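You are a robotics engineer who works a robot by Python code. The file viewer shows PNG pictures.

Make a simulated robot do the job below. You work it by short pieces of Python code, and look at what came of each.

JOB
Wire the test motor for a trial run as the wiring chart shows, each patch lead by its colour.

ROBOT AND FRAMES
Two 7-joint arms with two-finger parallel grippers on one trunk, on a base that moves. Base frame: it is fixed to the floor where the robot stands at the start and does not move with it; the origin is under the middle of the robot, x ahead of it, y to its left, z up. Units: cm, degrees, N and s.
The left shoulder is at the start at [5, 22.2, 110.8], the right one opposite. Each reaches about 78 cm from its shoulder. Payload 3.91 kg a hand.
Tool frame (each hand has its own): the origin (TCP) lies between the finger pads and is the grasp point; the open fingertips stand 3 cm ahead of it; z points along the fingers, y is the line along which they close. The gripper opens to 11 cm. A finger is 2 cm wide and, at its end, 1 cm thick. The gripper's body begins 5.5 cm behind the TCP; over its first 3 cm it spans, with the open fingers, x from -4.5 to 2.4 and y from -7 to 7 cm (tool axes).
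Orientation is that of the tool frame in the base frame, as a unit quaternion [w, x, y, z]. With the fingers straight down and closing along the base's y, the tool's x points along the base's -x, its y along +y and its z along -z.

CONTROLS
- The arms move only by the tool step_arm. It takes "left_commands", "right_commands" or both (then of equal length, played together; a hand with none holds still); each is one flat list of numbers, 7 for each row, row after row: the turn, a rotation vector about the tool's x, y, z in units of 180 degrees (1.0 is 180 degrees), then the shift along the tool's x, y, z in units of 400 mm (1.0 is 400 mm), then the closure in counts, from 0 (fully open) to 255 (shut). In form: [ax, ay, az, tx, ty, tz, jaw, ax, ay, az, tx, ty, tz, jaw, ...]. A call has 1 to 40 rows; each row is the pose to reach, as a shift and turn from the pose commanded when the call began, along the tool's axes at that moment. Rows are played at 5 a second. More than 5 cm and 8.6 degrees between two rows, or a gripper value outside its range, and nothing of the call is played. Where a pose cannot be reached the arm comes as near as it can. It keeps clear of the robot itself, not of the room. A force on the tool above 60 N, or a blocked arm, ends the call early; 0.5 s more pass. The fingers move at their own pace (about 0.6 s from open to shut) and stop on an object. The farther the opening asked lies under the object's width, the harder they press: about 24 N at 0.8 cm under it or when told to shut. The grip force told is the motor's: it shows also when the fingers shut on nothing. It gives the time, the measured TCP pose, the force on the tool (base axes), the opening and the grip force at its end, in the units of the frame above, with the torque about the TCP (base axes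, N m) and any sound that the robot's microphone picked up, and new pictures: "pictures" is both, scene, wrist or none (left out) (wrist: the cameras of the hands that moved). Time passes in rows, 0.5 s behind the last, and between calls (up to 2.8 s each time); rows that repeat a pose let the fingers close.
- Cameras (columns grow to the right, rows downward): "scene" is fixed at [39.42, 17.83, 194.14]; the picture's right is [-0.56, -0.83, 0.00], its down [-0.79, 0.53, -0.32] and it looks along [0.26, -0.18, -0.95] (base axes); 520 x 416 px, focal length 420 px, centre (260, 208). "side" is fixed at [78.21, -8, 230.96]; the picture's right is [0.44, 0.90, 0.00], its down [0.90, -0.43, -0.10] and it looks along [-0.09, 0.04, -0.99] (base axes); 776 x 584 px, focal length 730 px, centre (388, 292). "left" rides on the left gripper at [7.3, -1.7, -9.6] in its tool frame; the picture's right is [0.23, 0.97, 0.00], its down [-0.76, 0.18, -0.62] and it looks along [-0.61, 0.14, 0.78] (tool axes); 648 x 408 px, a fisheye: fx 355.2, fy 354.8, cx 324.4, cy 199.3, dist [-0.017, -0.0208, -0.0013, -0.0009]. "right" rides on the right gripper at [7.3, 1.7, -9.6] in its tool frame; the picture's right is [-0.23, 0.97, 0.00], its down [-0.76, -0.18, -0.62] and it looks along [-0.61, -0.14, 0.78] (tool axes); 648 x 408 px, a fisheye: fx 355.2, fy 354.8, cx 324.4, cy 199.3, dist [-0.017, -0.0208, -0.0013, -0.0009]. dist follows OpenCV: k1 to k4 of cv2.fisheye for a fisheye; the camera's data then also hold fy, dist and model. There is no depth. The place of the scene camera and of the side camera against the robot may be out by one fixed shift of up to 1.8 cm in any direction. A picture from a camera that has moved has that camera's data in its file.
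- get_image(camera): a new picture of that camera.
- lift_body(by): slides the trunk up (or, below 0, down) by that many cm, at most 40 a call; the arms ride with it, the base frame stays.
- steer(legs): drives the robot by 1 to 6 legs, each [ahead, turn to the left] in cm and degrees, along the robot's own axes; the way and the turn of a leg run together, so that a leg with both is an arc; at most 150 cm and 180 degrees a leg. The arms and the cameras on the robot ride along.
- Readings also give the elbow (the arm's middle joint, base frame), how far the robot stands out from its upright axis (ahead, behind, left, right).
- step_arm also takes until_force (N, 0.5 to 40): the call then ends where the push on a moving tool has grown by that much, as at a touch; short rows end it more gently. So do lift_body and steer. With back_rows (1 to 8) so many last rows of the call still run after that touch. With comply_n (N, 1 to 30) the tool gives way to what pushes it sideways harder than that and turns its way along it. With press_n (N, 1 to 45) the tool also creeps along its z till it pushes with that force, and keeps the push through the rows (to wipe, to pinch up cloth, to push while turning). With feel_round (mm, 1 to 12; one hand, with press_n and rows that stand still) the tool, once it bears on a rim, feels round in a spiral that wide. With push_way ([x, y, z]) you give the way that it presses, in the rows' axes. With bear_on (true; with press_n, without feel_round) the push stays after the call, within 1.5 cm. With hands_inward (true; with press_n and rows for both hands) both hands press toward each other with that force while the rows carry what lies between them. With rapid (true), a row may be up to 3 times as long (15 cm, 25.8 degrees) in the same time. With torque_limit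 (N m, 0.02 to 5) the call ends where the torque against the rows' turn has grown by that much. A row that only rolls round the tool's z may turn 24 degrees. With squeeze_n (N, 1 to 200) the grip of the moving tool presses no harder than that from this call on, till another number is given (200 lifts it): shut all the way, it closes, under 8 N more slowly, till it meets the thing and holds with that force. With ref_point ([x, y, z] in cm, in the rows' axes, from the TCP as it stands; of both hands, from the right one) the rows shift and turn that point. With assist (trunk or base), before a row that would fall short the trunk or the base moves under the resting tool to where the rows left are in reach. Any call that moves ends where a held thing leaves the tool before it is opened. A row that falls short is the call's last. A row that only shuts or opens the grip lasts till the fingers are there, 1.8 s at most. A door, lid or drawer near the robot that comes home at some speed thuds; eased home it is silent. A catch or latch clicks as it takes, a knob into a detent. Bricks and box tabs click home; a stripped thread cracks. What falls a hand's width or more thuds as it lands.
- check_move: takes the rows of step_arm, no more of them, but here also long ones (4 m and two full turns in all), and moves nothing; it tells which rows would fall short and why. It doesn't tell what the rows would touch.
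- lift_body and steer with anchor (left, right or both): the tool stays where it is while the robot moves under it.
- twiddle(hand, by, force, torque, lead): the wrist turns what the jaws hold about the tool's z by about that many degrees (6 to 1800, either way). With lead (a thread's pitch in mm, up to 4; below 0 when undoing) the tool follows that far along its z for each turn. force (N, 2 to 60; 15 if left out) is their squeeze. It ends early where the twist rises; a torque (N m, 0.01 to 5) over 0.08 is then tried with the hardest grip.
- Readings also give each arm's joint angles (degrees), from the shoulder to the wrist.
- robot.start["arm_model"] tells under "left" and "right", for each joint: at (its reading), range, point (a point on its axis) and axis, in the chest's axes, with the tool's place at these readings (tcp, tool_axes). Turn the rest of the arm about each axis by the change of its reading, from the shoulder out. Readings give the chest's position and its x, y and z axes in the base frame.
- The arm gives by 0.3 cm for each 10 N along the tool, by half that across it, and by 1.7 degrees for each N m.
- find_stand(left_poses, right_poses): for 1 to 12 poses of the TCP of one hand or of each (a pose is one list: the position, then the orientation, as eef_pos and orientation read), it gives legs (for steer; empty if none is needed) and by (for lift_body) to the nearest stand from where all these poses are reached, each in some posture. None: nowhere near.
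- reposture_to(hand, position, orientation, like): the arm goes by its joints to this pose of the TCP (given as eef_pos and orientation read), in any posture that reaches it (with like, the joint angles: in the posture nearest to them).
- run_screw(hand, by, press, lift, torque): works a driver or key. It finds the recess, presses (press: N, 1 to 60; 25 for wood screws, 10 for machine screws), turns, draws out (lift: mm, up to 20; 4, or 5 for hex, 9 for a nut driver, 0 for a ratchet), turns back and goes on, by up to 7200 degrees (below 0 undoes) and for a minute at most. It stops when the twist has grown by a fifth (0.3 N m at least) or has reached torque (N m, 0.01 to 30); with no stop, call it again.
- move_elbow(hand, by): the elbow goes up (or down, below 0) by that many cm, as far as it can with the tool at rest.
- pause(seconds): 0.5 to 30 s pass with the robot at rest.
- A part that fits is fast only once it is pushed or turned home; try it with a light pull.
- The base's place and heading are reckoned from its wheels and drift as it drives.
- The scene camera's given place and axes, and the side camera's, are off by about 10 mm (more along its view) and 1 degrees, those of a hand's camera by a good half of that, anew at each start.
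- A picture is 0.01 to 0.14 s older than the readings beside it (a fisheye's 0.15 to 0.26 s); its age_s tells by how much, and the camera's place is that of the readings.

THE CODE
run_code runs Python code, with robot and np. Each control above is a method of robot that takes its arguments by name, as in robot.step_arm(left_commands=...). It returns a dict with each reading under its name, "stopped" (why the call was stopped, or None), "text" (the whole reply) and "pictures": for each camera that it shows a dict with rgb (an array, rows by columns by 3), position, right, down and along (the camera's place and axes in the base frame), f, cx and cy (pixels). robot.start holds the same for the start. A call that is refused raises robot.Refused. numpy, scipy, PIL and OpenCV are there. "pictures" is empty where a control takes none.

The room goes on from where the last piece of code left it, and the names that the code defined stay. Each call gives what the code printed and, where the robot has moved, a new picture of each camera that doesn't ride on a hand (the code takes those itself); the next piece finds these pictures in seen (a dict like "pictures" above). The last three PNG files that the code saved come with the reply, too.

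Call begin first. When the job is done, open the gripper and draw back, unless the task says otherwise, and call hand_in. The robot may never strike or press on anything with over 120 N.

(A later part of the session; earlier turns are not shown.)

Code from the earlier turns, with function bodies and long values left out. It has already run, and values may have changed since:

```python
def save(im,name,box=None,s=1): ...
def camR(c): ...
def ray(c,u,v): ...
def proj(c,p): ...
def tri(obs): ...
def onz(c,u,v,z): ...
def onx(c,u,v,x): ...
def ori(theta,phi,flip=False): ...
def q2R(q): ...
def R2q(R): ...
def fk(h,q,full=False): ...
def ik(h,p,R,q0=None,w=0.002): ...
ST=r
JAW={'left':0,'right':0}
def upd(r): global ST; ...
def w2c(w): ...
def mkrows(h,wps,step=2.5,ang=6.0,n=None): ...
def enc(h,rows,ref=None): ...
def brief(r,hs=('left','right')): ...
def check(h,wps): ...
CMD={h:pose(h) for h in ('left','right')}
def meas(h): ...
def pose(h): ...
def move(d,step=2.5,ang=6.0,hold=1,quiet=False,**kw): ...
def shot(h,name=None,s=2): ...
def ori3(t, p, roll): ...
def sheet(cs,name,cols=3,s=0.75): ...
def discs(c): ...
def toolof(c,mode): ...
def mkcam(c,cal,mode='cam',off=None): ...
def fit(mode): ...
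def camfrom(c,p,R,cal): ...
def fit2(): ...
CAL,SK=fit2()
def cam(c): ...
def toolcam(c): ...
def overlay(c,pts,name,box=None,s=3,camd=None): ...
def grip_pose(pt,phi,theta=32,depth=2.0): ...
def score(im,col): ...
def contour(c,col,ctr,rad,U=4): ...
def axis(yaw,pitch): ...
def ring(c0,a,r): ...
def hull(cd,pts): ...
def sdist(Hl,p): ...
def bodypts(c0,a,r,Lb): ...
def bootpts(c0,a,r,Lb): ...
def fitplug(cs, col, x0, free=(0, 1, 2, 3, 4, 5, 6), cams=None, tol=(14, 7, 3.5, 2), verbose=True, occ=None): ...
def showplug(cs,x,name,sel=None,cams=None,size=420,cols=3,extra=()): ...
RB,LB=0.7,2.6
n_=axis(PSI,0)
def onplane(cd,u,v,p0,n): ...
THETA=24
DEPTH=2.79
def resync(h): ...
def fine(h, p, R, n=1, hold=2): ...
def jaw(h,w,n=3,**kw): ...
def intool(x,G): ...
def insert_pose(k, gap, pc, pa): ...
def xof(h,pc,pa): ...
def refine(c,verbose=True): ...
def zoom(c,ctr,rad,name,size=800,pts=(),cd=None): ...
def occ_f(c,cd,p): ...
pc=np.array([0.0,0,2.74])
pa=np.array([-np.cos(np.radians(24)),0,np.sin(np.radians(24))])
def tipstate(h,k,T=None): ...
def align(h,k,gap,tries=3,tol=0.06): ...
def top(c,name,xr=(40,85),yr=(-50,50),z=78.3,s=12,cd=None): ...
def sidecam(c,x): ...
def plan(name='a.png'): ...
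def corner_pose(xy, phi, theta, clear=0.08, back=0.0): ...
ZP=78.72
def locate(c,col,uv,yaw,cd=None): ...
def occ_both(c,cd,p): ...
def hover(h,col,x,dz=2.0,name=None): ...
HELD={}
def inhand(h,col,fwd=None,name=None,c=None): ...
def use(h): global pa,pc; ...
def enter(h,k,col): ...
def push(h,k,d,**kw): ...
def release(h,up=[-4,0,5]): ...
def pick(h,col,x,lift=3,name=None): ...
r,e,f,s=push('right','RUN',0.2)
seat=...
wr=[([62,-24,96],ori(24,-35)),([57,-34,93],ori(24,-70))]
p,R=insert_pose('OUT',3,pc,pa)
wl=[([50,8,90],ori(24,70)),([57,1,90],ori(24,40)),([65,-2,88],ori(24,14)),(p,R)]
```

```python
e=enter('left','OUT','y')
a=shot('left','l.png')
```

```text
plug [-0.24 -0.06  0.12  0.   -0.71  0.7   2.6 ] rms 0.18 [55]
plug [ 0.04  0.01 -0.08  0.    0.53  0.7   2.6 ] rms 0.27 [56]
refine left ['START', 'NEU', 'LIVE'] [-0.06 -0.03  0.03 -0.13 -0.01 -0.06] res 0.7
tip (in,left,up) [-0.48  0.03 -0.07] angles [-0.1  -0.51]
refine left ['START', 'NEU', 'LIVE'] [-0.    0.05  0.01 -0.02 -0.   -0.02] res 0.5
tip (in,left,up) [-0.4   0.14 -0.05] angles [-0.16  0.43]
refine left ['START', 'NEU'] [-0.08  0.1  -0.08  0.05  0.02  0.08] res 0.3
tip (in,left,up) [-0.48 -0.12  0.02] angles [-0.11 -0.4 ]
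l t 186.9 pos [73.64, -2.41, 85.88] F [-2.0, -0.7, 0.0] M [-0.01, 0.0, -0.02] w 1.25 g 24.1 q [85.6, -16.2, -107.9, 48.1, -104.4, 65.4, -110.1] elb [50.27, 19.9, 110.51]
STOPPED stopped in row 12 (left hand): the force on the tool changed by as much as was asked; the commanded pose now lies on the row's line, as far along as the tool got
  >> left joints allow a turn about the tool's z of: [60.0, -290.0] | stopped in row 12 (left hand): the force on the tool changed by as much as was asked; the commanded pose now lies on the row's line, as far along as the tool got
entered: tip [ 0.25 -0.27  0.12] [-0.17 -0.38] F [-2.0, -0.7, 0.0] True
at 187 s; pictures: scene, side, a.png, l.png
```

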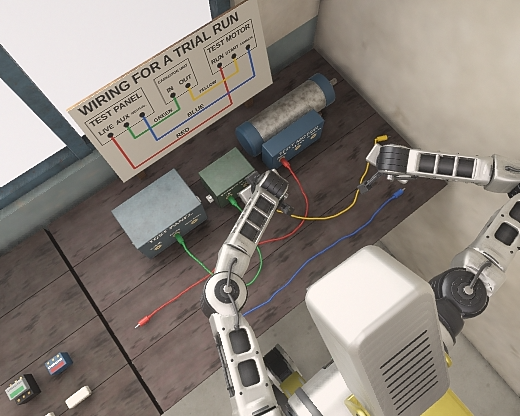

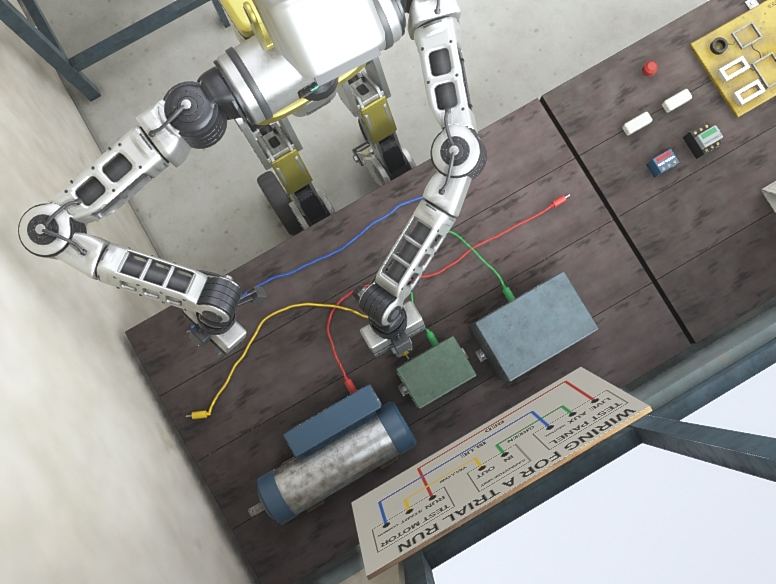

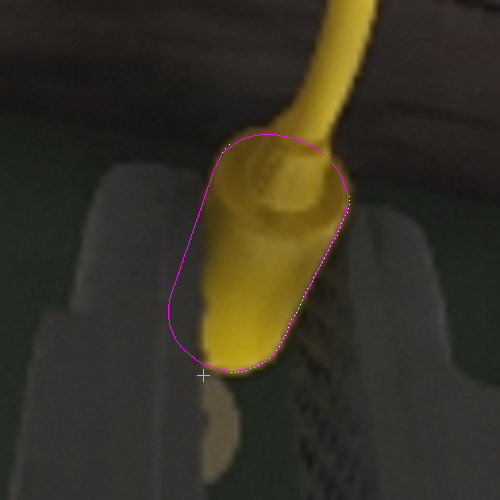

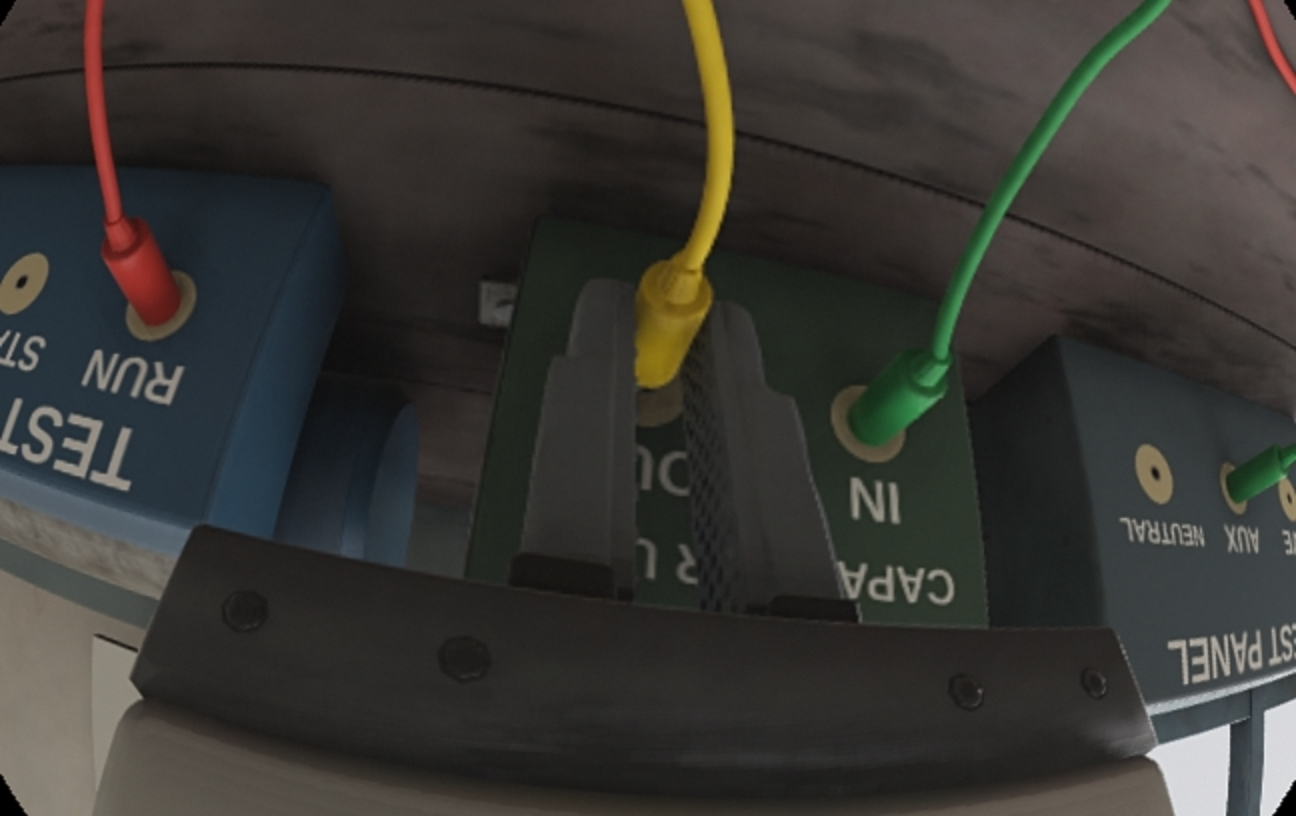

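```python
cd,T=refine(a); e,an=tipstate('left','OUT',T); print(e,an)
l_=np.cross([0,0,1],n_)
def nudge(h,k,din,dl,du):
    p,R=CMD[h]; move({h:(p+n_*din+l_*dl+np.array([0,0,du]),R)},step=0.3,hold=3,quiet=True)
    c=shot(h); cd,T=refine(c,False); e,an=tipstate(h,k,T); e2,_=tipstate(h,k)
    print('nudge ->',e,'(raw',e2,') F',ST[h+'_contact_force']); return e
e=nudge('left','OUT',-0.5,-e[1],-e[2])
if np.hypot(e[1],e[2])>0.08: e=nudge('left','OUT',0,-e[1]*0.6,-e[2]*0.6)
p,R=CMD['left']
r=move({'left':(p+n_*(0.6-e[0]),R)},step=0.1,hold=2,until_force=4,quiet=True)
a=shot('left','l.png');cd,T=refine(a); print(tipstate('left','OUT',T),tipstate('left','OUT'),r['left_contact_force'])
```

```text
refine left ['START', 'NEU'] [ 0.03  0.1  -0.09  0.01  0.01  0.09] res 0.4
[ 0.28 -0.16  0.03] [-0.08 -0.39]
nudge -> [-0.08 -0.07  0.03] (raw [-0.12 -0.22  0.01] ) F [0.2, 0.2, 0.1]
refine left ['NEU'] [-0.03  0.   -0.04 -0.02  0.01  0.02] res 0.1
(array([ 0.39, -0.04, -0.02]), array([-0.01, -0.86])) (array([ 0.42, -0.05,  0.02]), array([-0.03, -0.85])) [-3.0, -0.6, -2.2]
at 190 s; pictures: scene, side, l.png
```

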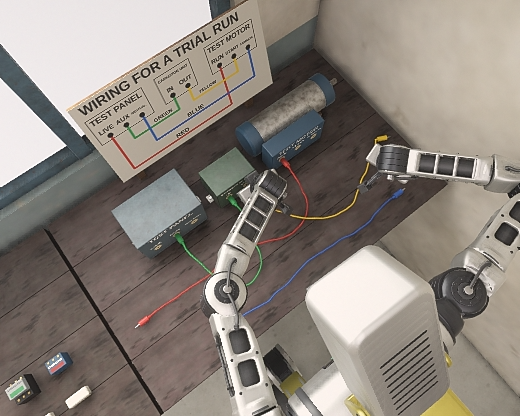

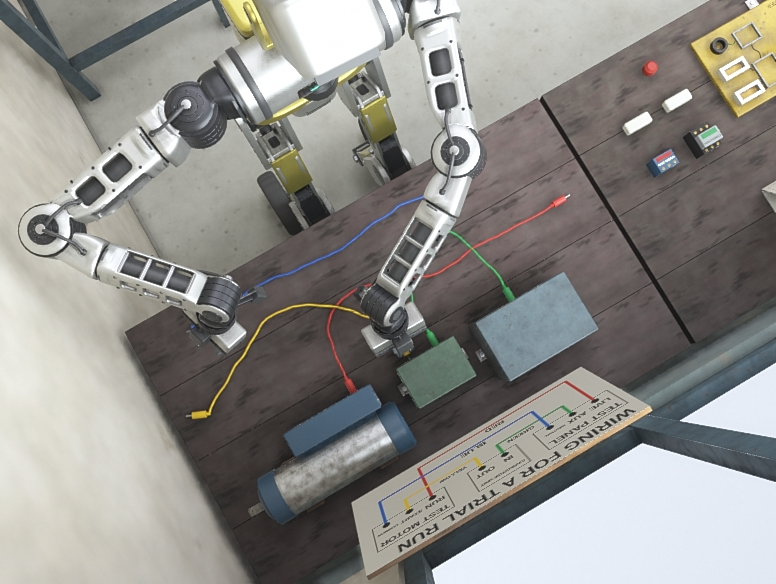

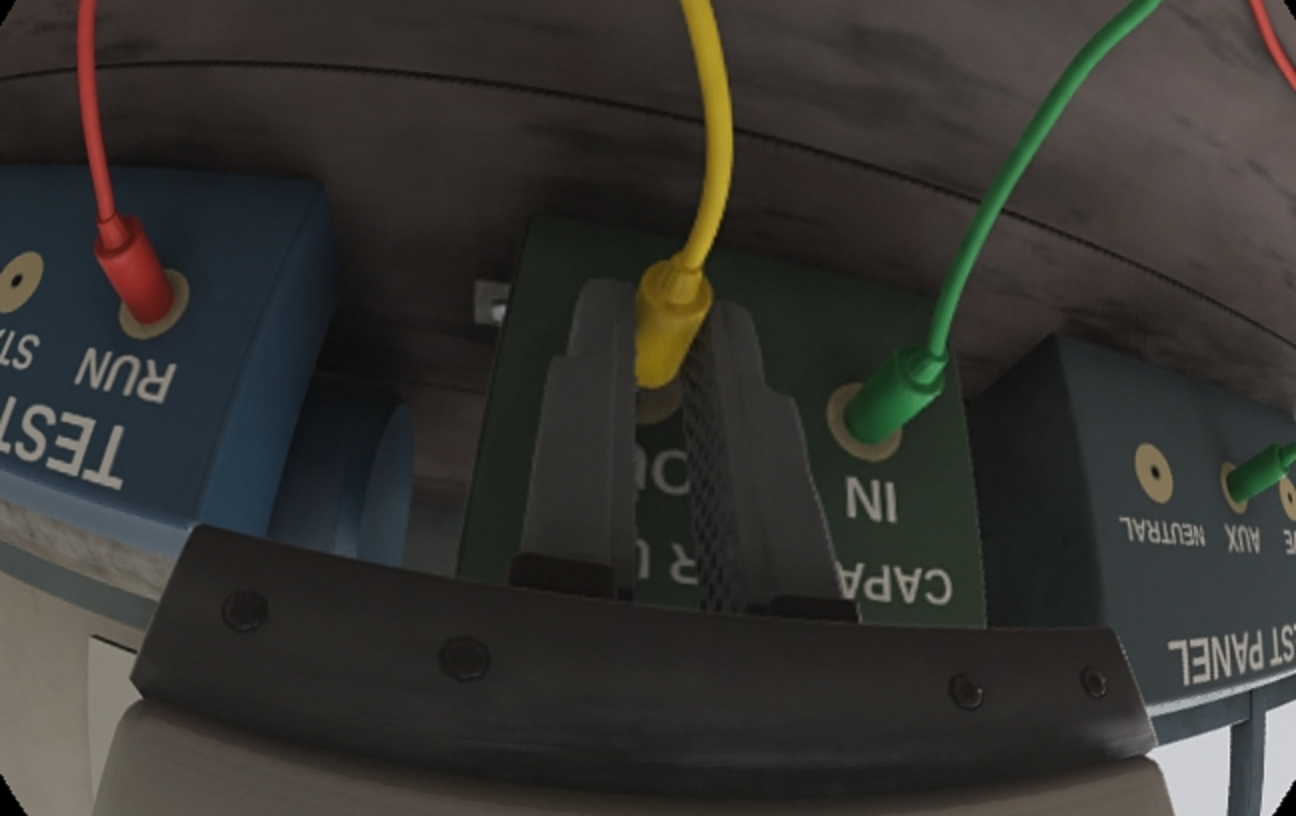

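```python
p,R=CMD['left']; move({'left':(p+[0,0,-0.1],R)},hold=2,quiet=True)
for i in range(3):
    r,e,f,s=push('left','OUT',0.2)
    if e[0]>0.7 or f<-7: break
if e[0]>0.65 and f>-8:
    ok=seat('left','OUT',(0.4,0.3,0.25,0.2,0.2,0.2,0.2))
    if ok: release('left')
a=shot('left','l.png')
```

```text
push 0.2 tip [ 0.51 -0.04 -0.06] [-0.01 -0.51] F [-2.38  2.73 -0.68] w 1.26 [] 
push 0.2 tip [ 0.65 -0.08 -0.03] [-0.14 -0.63] F [-3.67  2.07 -0.49] w 1.26 [] 
push 0.2 tip [ 1.01 -0.04 -0.06] [-0.17 -0.63] F [-2.99  1.62 -0.4 ] w 1.26 [] 
push 0.4 tip [ 1.17 -0.15 -0.14] [ 0.11 -0.96] F [-7.67  2.61  0.92] w 1.26 [] 
push 0.3 tip [ 1.17 -0.19 -0.1 ] [ 0.13 -1.2 ] F [-12.21   4.32   1.83] w 1.25 [] 
push 0.25 tip [ 1.68 -0.14 -0.06] [ 0.11 -1.07] F [-10.32   3.22   0.45] w 1.25 ['heard: snap'] 
push 0.2 tip [ 1.7  -0.14 -0.05] [ 0.02 -1.2 ] F [-14.64   4.21   1.16] w 1.25 [] 
push -0.57 tip [ 1.69 -0.14 -0.06] [ 0.08 -0.63] F [-3.12  1.26  0.26] w 1.25 [] 
push -0.1 tip [ 1.69 -0.14 -0.06] [-0.03 -0.38] F [-0.68  0.74  1.93] w 1.25 [] 
push -0.1 tip [ 1.69 -0.14 -0.05] [-0.14 -0.27] F [ 3.01 -0.66 -0.18] w 1.25 [] 
pull 3.0 depth 1.69
push 0.3 tip [ 1.68 -0.13 -0.07] [ 0.1  -0.62] F [-1.74  2.37  0.24] w 1.27 []
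at 209 s; pictures: scene, side, l.png
```

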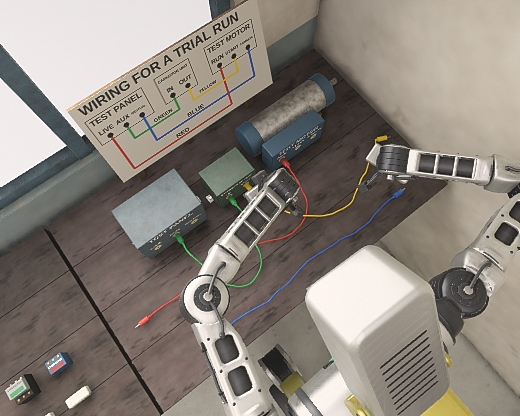

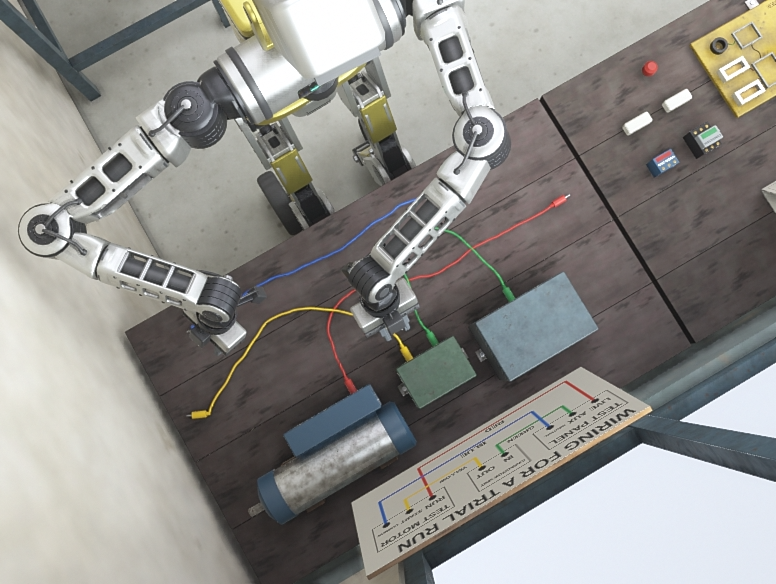

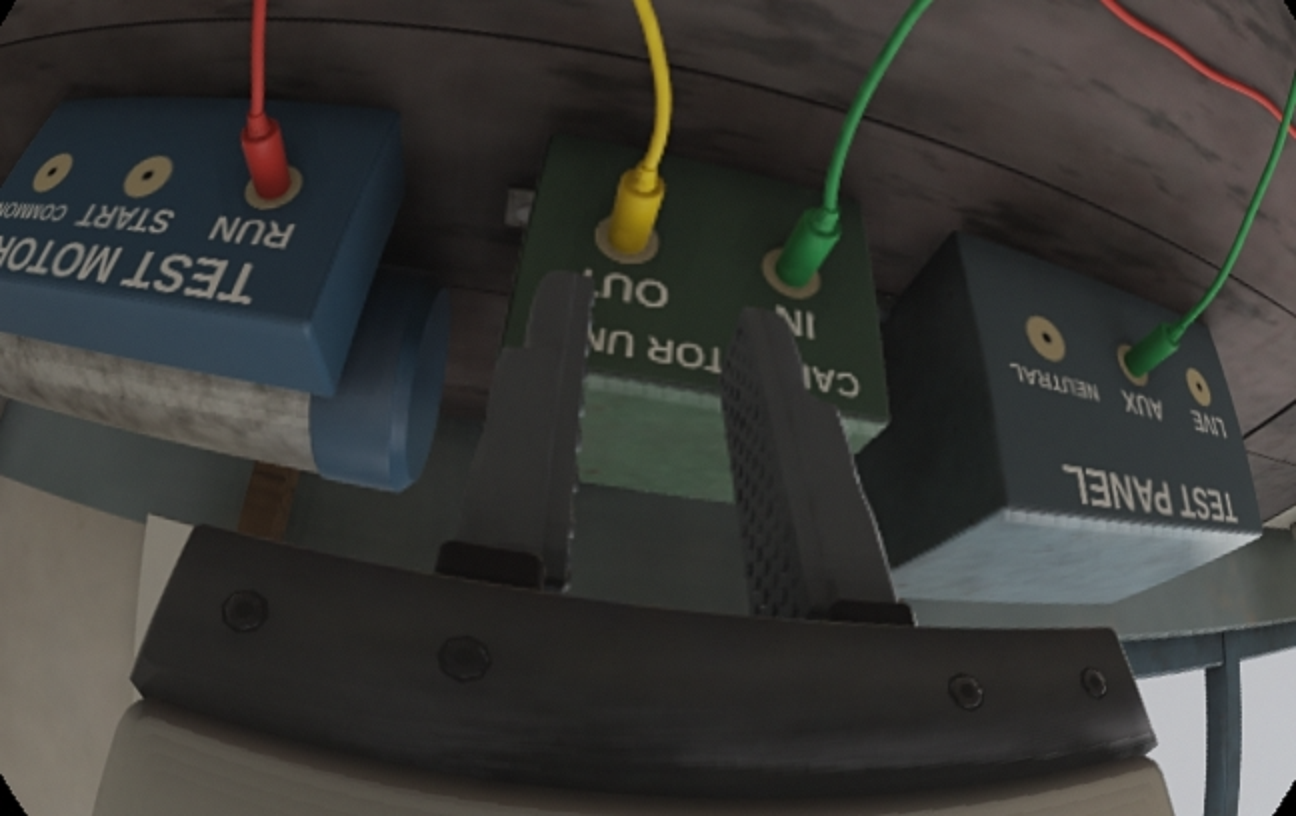

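```python
JAW['left']=w2c(3.6)
wl=[([62,10,95],ori(24,25)),([60,30,94],ori(24,65)),grip_pose([61,41.6,ZP+5],96,THETA,DEPTH)]
wr=[([62,-38,92],ori(24,-85)),grip_pose([67.8,-45.3,ZP+6],-110,THETA,DEPTH)]
check('left',wl);check('right',wr)
r=move({'left':wl},hold=3)
r=move({'right':wr},step=2,hold=3,until_force=10)
a=shot('left','l.png');b=shot('right','r.png');plan()
```

```text
every row is in reach
every row is in reach
l t 213.5 pos [60.94, 40.47, 86.2] F [1.2, -0.3, 0.0] M [0.0, -0.01, 0.02] w 3.55 g 0.0 q [95.0, 46.4, -116.2, 96.3, -104.2, 86.3, -36.6] elb [41.28, 49.79, 114.72]
  >> left joints allow a turn about the tool's z of: [130.0, -210.0]
  err left [-0.18 -0.   -0.07] [-0.07 -0.21 -0.12]
r t 220.9 pos [68.0, -44.05, 87.29] F [0.2, -0.3, 0.2] M [-0.03, 0.02, 0.0] w 3.58 g 0.1 q [80.6, 62.6, -93.5, 69.7, -110.0, 90.7, -55.4] elb [42.88, -40.78, 110.35]
  >> right joints allow a turn about the tool's z of: [230.0, -110.0]
  err right [-0.19  0.18  0.02] [0.07 0.05 0.3 ]
at 221 s; pictures: scene, side, l.png, r.png, a.png
```

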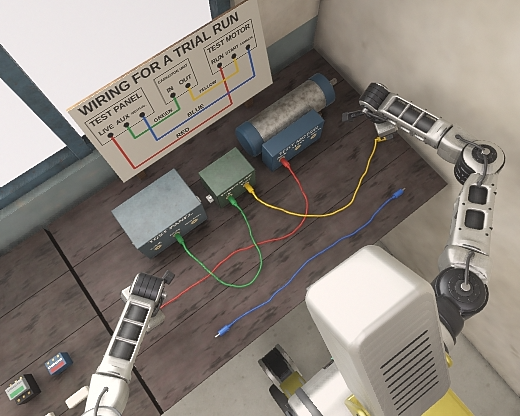

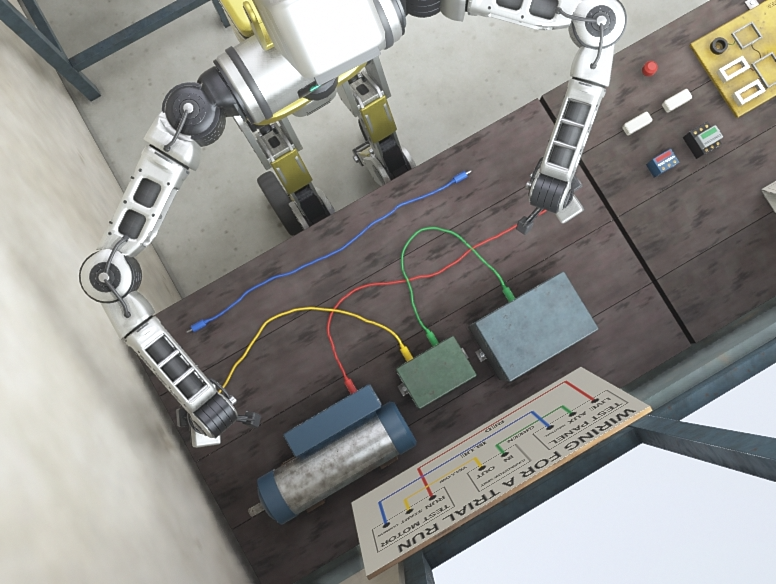

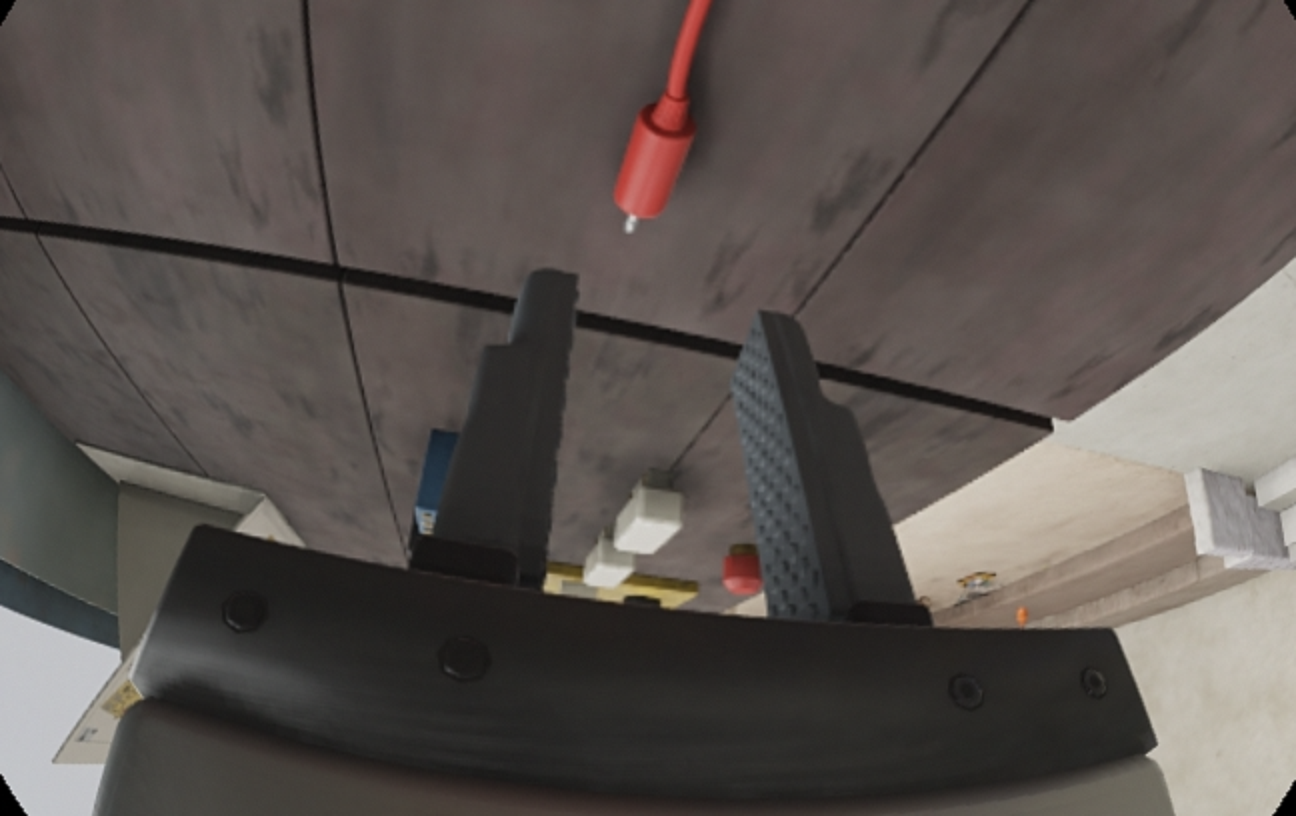

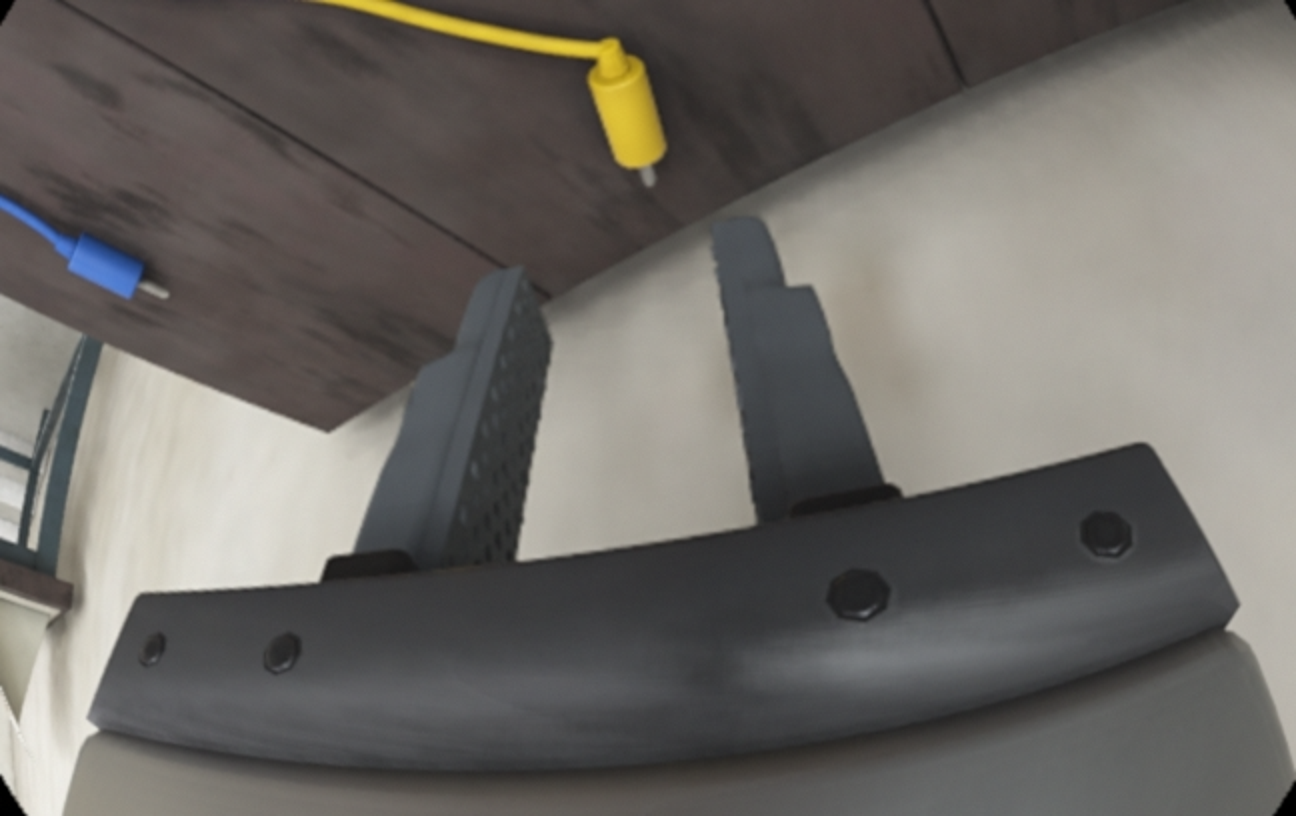

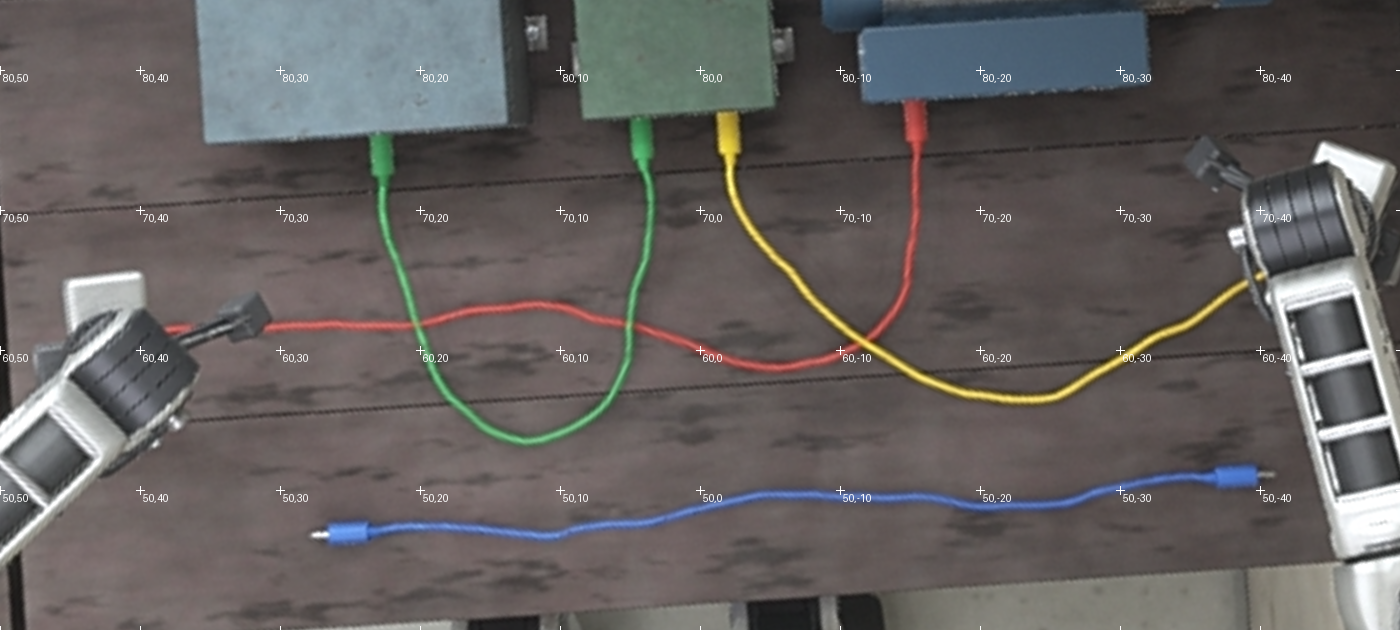

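```python
rL,_=locate(a,'r',(327,82),96); yR,_=locate(b,'y',(313,56),-110)
rL=hover('left','r',rL)
pick('left','r',rL,3,'l.png')
use('left'); p,R=insert_pose('LIVE',3,pc,pa)
wl=[([62,38,86.5],ori(24,62)),([65,32,86.5],ori(24,25)),(p,R)]
check('left',wl)
r=move({'left':wl},step=1.0,ang=4)
def enter(h,k,col):
    use(h); p,R=insert_pose(k,1.5,pc,pa)
    move({h:(p,R)},step=1.2,ang=4,hold=2,quiet=True)
    inhand(h,col,HELD[h+'fwd'],'a.png'); use(h)
    p,R=insert_pose(k,0.4,pc,pa); resync(h); move({h:(p,R)},step=0.5,ang=4,hold=3,quiet=True)
    c=shot(h); cd,T=refine(c,False); e,an=tipstate(h,k,T); print('tip',e,an)
    for i in range(3):
        if np.hypot(e[1],e[2])<0.08: break
        e=nudge(h,k,0,-0.6*e[1],-0.6*e[2])
    p,R=CMD[h]
    r=move({h:(p+n_*(0.6-e[0]),R)},step=0.1,hold=2,until_force=4,quiet=True)
    c=shot(h); cd,T=refine(c,False); e,an=tipstate(h,k,T); print('entered: tip',e,an,'F',r[h+'_contact_force'],r['stopped'] is not None)
    return e
e=enter('left','LIVE','r')
a=shot('left','r.png')
```

```text
plug [61.34 41.68 78.72 94.33  0.    0.7   2.6 ] rms 0.37 [112]
plug [  67.88  -45.86   78.72 -110.6     0.      0.7     2.6 ] rms 0.43 [112]
plug [61.37 41.56 78.72 94.38  0.    0.7   2.6 ] rms 0.66 [117]
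at [-0.12 -0.12  0.06] F [-0.6, 0.9, 0.0]
closed w 1.27 g 23.5 F [0.0, 0.2, -0.4] fwd 0.11
lifted w 1.27
plug [-1.46 -0.4   1.04  0.   -3.9   0.7   2.6 ] rms 0.21 [51]
plug [ 0.11 -0.33  0.71  0.   -6.59  0.7   2.6 ] rms 0.6 [27]
every row is in reach
l t 233.7 pos [67.93, 27.75, 84.83] F [-0.4, -0.2, -0.7] M [0.02, -0.02, -0.01] w 1.26 g 24.0 q [96.2, 40.7, -121.9, 104.6, -126.9, 51.5, -99.4] elb [43.29, 47.96, 114.75]
  >> left joints allow a turn about the tool's z of: [90.0, -320.0]
  err left [-0.31 -0.07  0.06] [0.27 0.33 0.17]
plug [-0.84 -0.23  0.63  0.   -2.72  0.7   2.6 ] rms 0.11 [51]
plug [ 0.11 -0.01  0.04  0.   -1.71  0.7   2.6 ] rms 0.35 [50]
tip [-0.46 -0.05 -0.02] [-0.    0.33]
no discs
entered: tip [ 0.53 -0.01 -0.15] [ 0.33 -0.06] F [-2.3, 2.4, 0.1] False
at 239 s; pictures: scene, side, l.png, a.png, r.png
```

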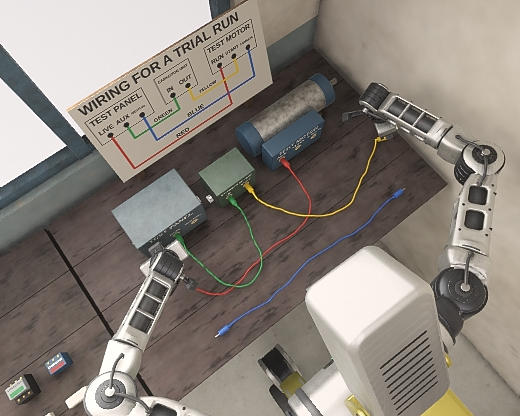

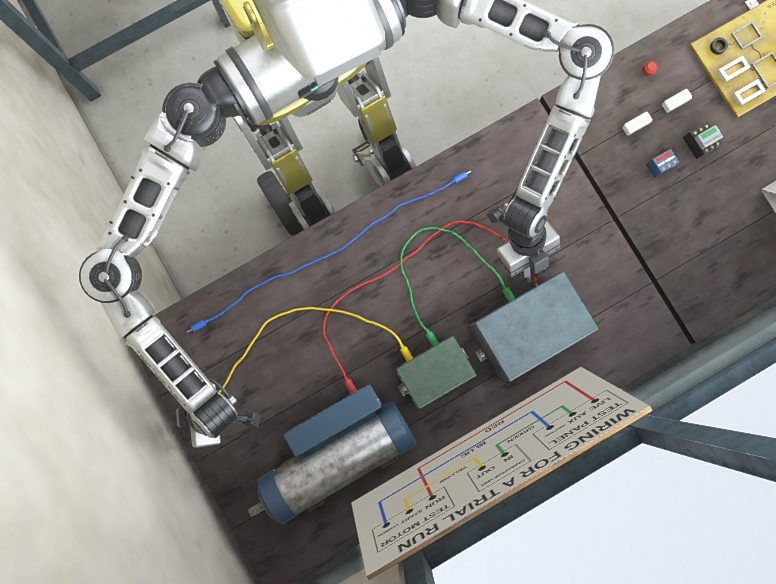

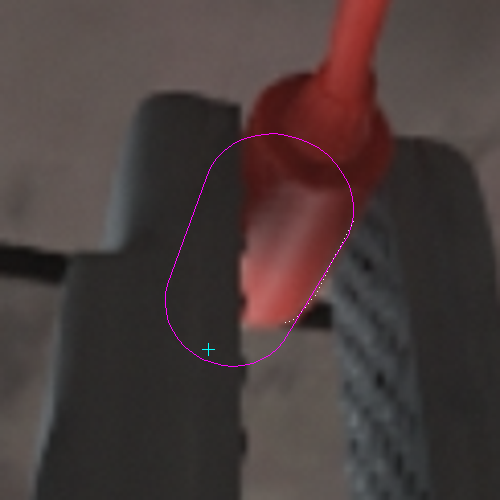

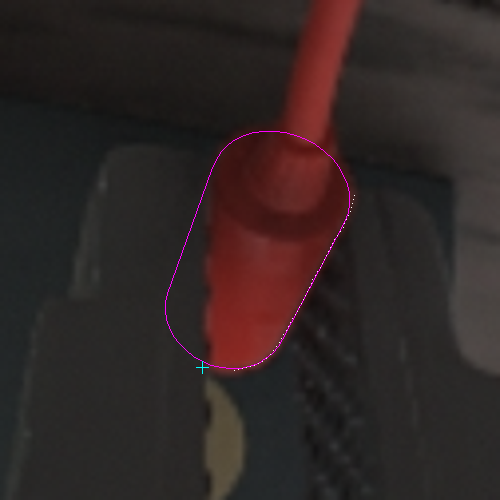

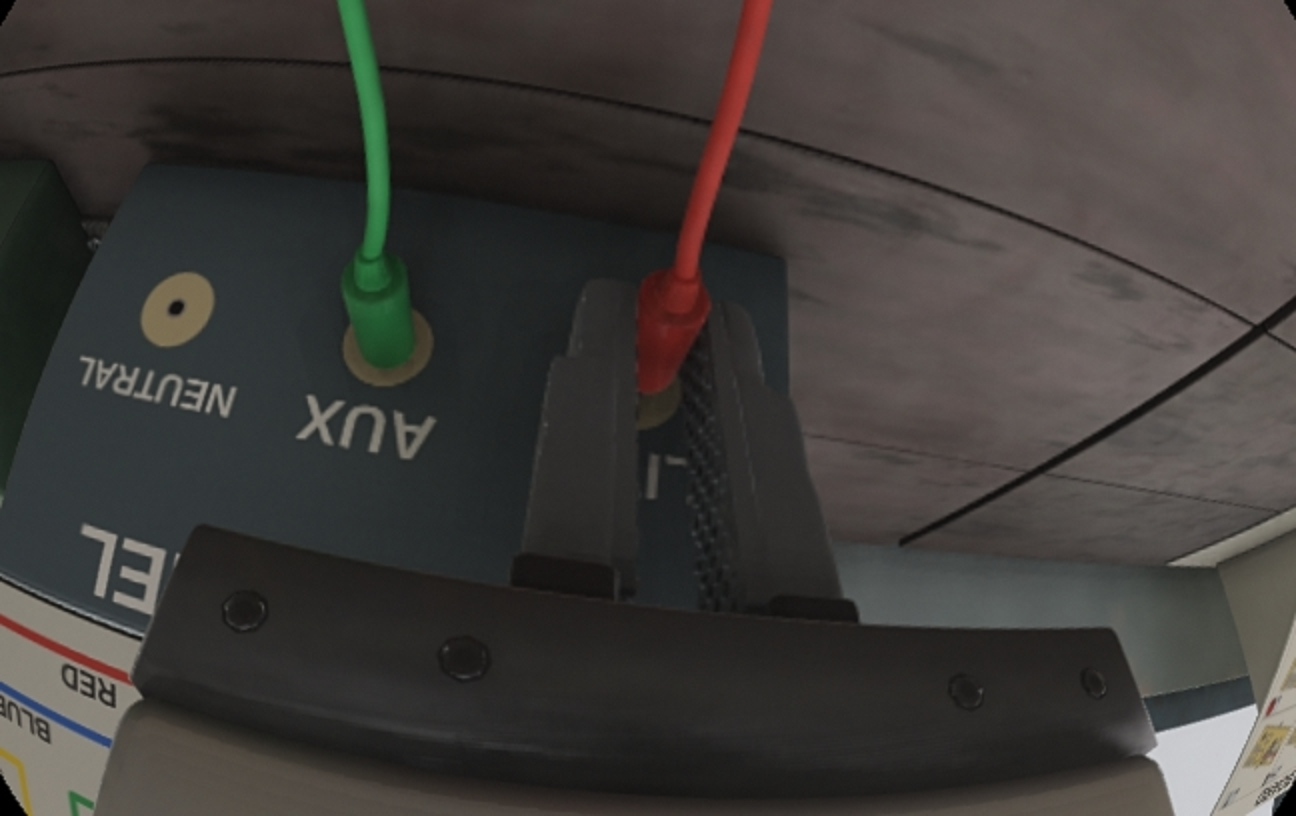

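```python
def inhand(h,col,fwd=0,name=None,c=None):
    c=c or shot(h); R=ori(THETA,0); p=-DEPTH*R[:,2]; cd=camfrom(c,p,R,CAL)
    x,sel=fitplug([c],col,[fwd,0 if h=='left' else 0.12,0,0,0,RB,LB],free=(1,2,4),cams=[cd],tol=(7,4,2),occ=occ_both)
    if name: showplug([c],x,name,sel,cams=[cd],size=500)
    HELD[h]=dict(x=x,pc=R.T@(x[:3]-p),pa=R.T@axis(x[3],x[4]))
    return x
def finish(h,k):
    use(h)
    for i in range(3):
        r,e,f,s=push(h,k,0.2)
        if e[0]>0.7 or f<-7: break
    if e[0]>0.65 and f>-8:
        ok=seat(h,k,(0.4,0.3,0.25,0.2,0.2,0.2,0.2))
        if ok: release(h)
        return ok
    print('not in the hole?'); return False
print(finish('left','LIVE'))
a=shot('left','l.png')
```

```text
push 0.2 tip [0.64 0.03 0.01] [ 0.33 -0.06] F [-3.08  2.32 -0.05] w 1.26 [] 
push 0.2 tip [ 0.84  0.04 -0.07] [ 0.19 -0.17] F [-4.82  1.62 -0.1 ] w 1.26 [] 
push 0.4 tip [ 0.98  0.02 -0.1 ] [ 0.5  -0.61] F [-10.13   2.02   0.15] w 1.26 [] 
push 0.3 tip [ 1.38 -0.03  0.04] [ 0.33 -0.5 ] F [-8.78  1.59 -0.66] w 1.26 [] 
push 0.25 tip [ 1.44  0.12 -0.05] [ 0.08 -0.75] F [-10.87   1.35  -0.36] w 1.26 ['heard: snap'] 
push 0.2 tip [ 1.44  0.13 -0.04] [ 0.33 -0.86] F [-16.37   1.99   0.8 ] w 1.27 [] 
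push -0.65 tip [ 1.44  0.12 -0.03] [ 0.19 -0.28] F [-1.94  1.39 -2.22] w 1.26 [] 
push -0.1 tip [ 1.45  0.13 -0.02] [0.22 0.08] F [ 0.58  2.29 -3.19] w 1.27 [] 
push -0.1 tip [ 1.44  0.14 -0.03] [0.36 0.09] F [ 2.35  2.82 -2.67] w 1.27 [] 
pull 2.5 depth 1.44
push 0.3 tip [ 1.44  0.12 -0.03] [ 0.35 -0.05] F [-2.87  4.01 -1.66] w 1.27 [] 
True
at 257 s; pictures: scene, side, l.png
```

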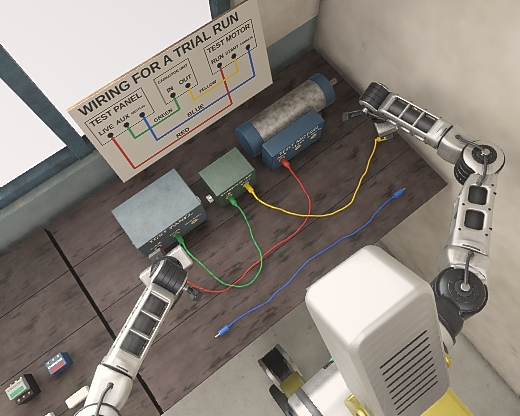

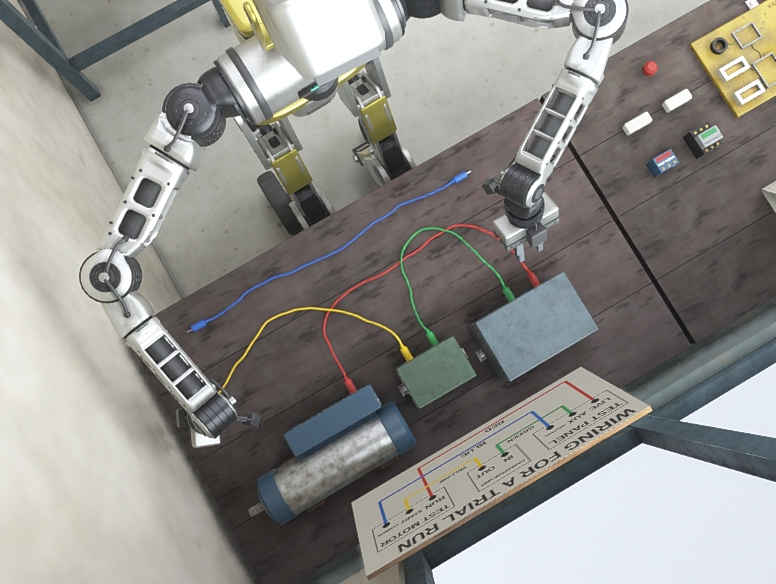

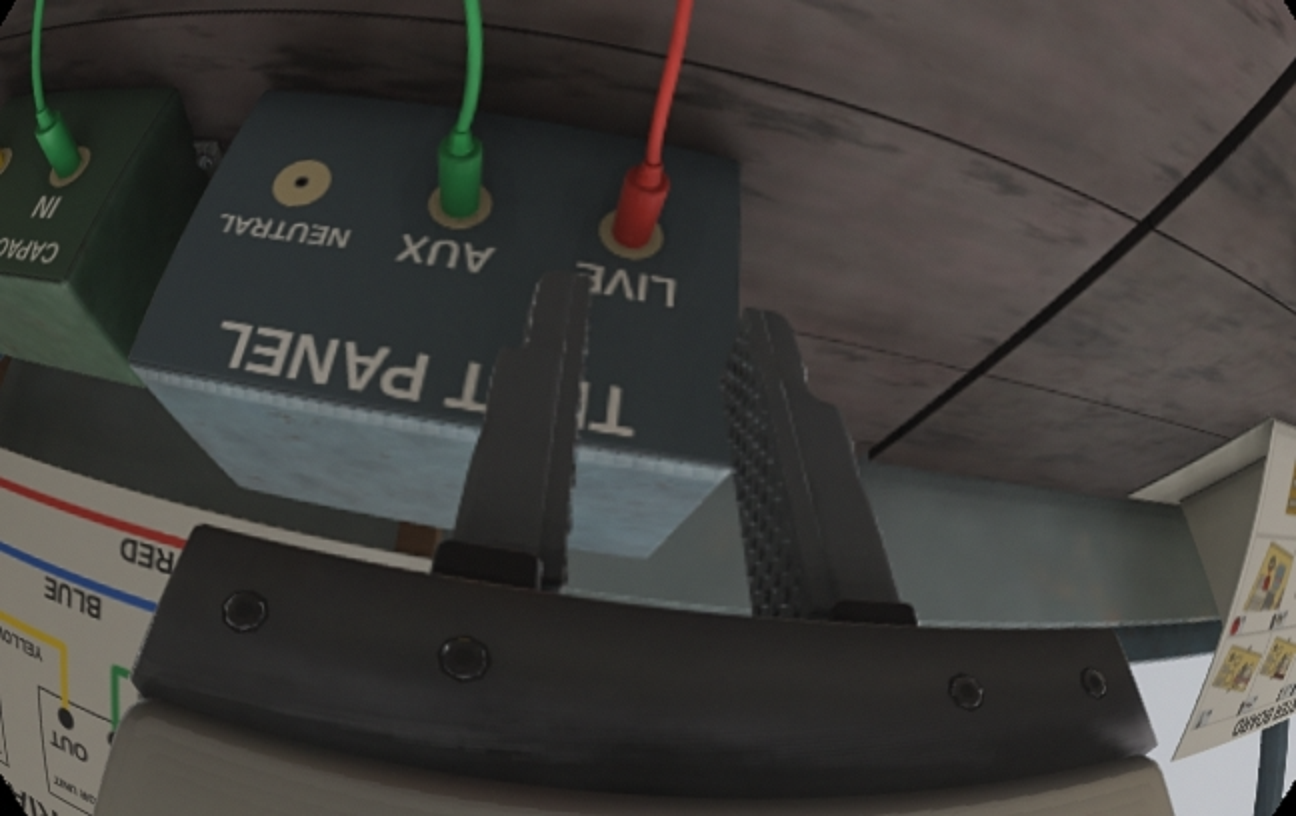

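```python
b=shot('right'); yR,_=locate(b,'y',(313,56),-110)
yR=hover('right','y',yR)
pick('right','y',yR,3,'l.png')
use('right'); p,R=insert_pose('START',3,pc,pa)
wr=[([67,-41,86.5],ori(24,-75)),([67,-34,87],ori(24,-40)),([68,-26,86.5],ori(24,-12)),(p,R)]
check('right',wr)
r=move({'right':wr},step=1.0,ang=4)
b=shot('right','r.png');plan()
```

```text
plug [  67.83  -45.66   78.72 -110.71    0.      0.7     2.6 ] rms 0.57 [112]
plug [  67.92  -45.71   78.72 -110.59    0.      0.7     2.6 ] rms 0.55 [124]
at [ 0.14 -0.18  0.08] F [-0.6, -0.3, 0.8]
closed w 1.26 g 23.9 F [0.0, 0.6, -0.3] fwd -0.12
lifted w 1.26
plug [-0.12  0.14  0.11  0.    1.49  0.7   2.6 ] rms 0.18 [57]
every row is in reach
r t 271.4 pos [71.69, -21.47, 85.49] F [-1.0, -0.2, 0.0] M [0.02, -0.02, 0.0] w 1.26 g 23.9 q [82.1, 61.1, -98.8, 100.4, -114.3, 59.2, -131.0] elb [43.32, -40.64, 110.43]
  >> right joints allow a turn about the tool's z of: [310.0, -40.0]
  err right [-0.07 -0.13 -0.05] [ 0.   -0.22  0.06]
at 271 s; pictures: scene, side, l.png, r.png, a.png
```

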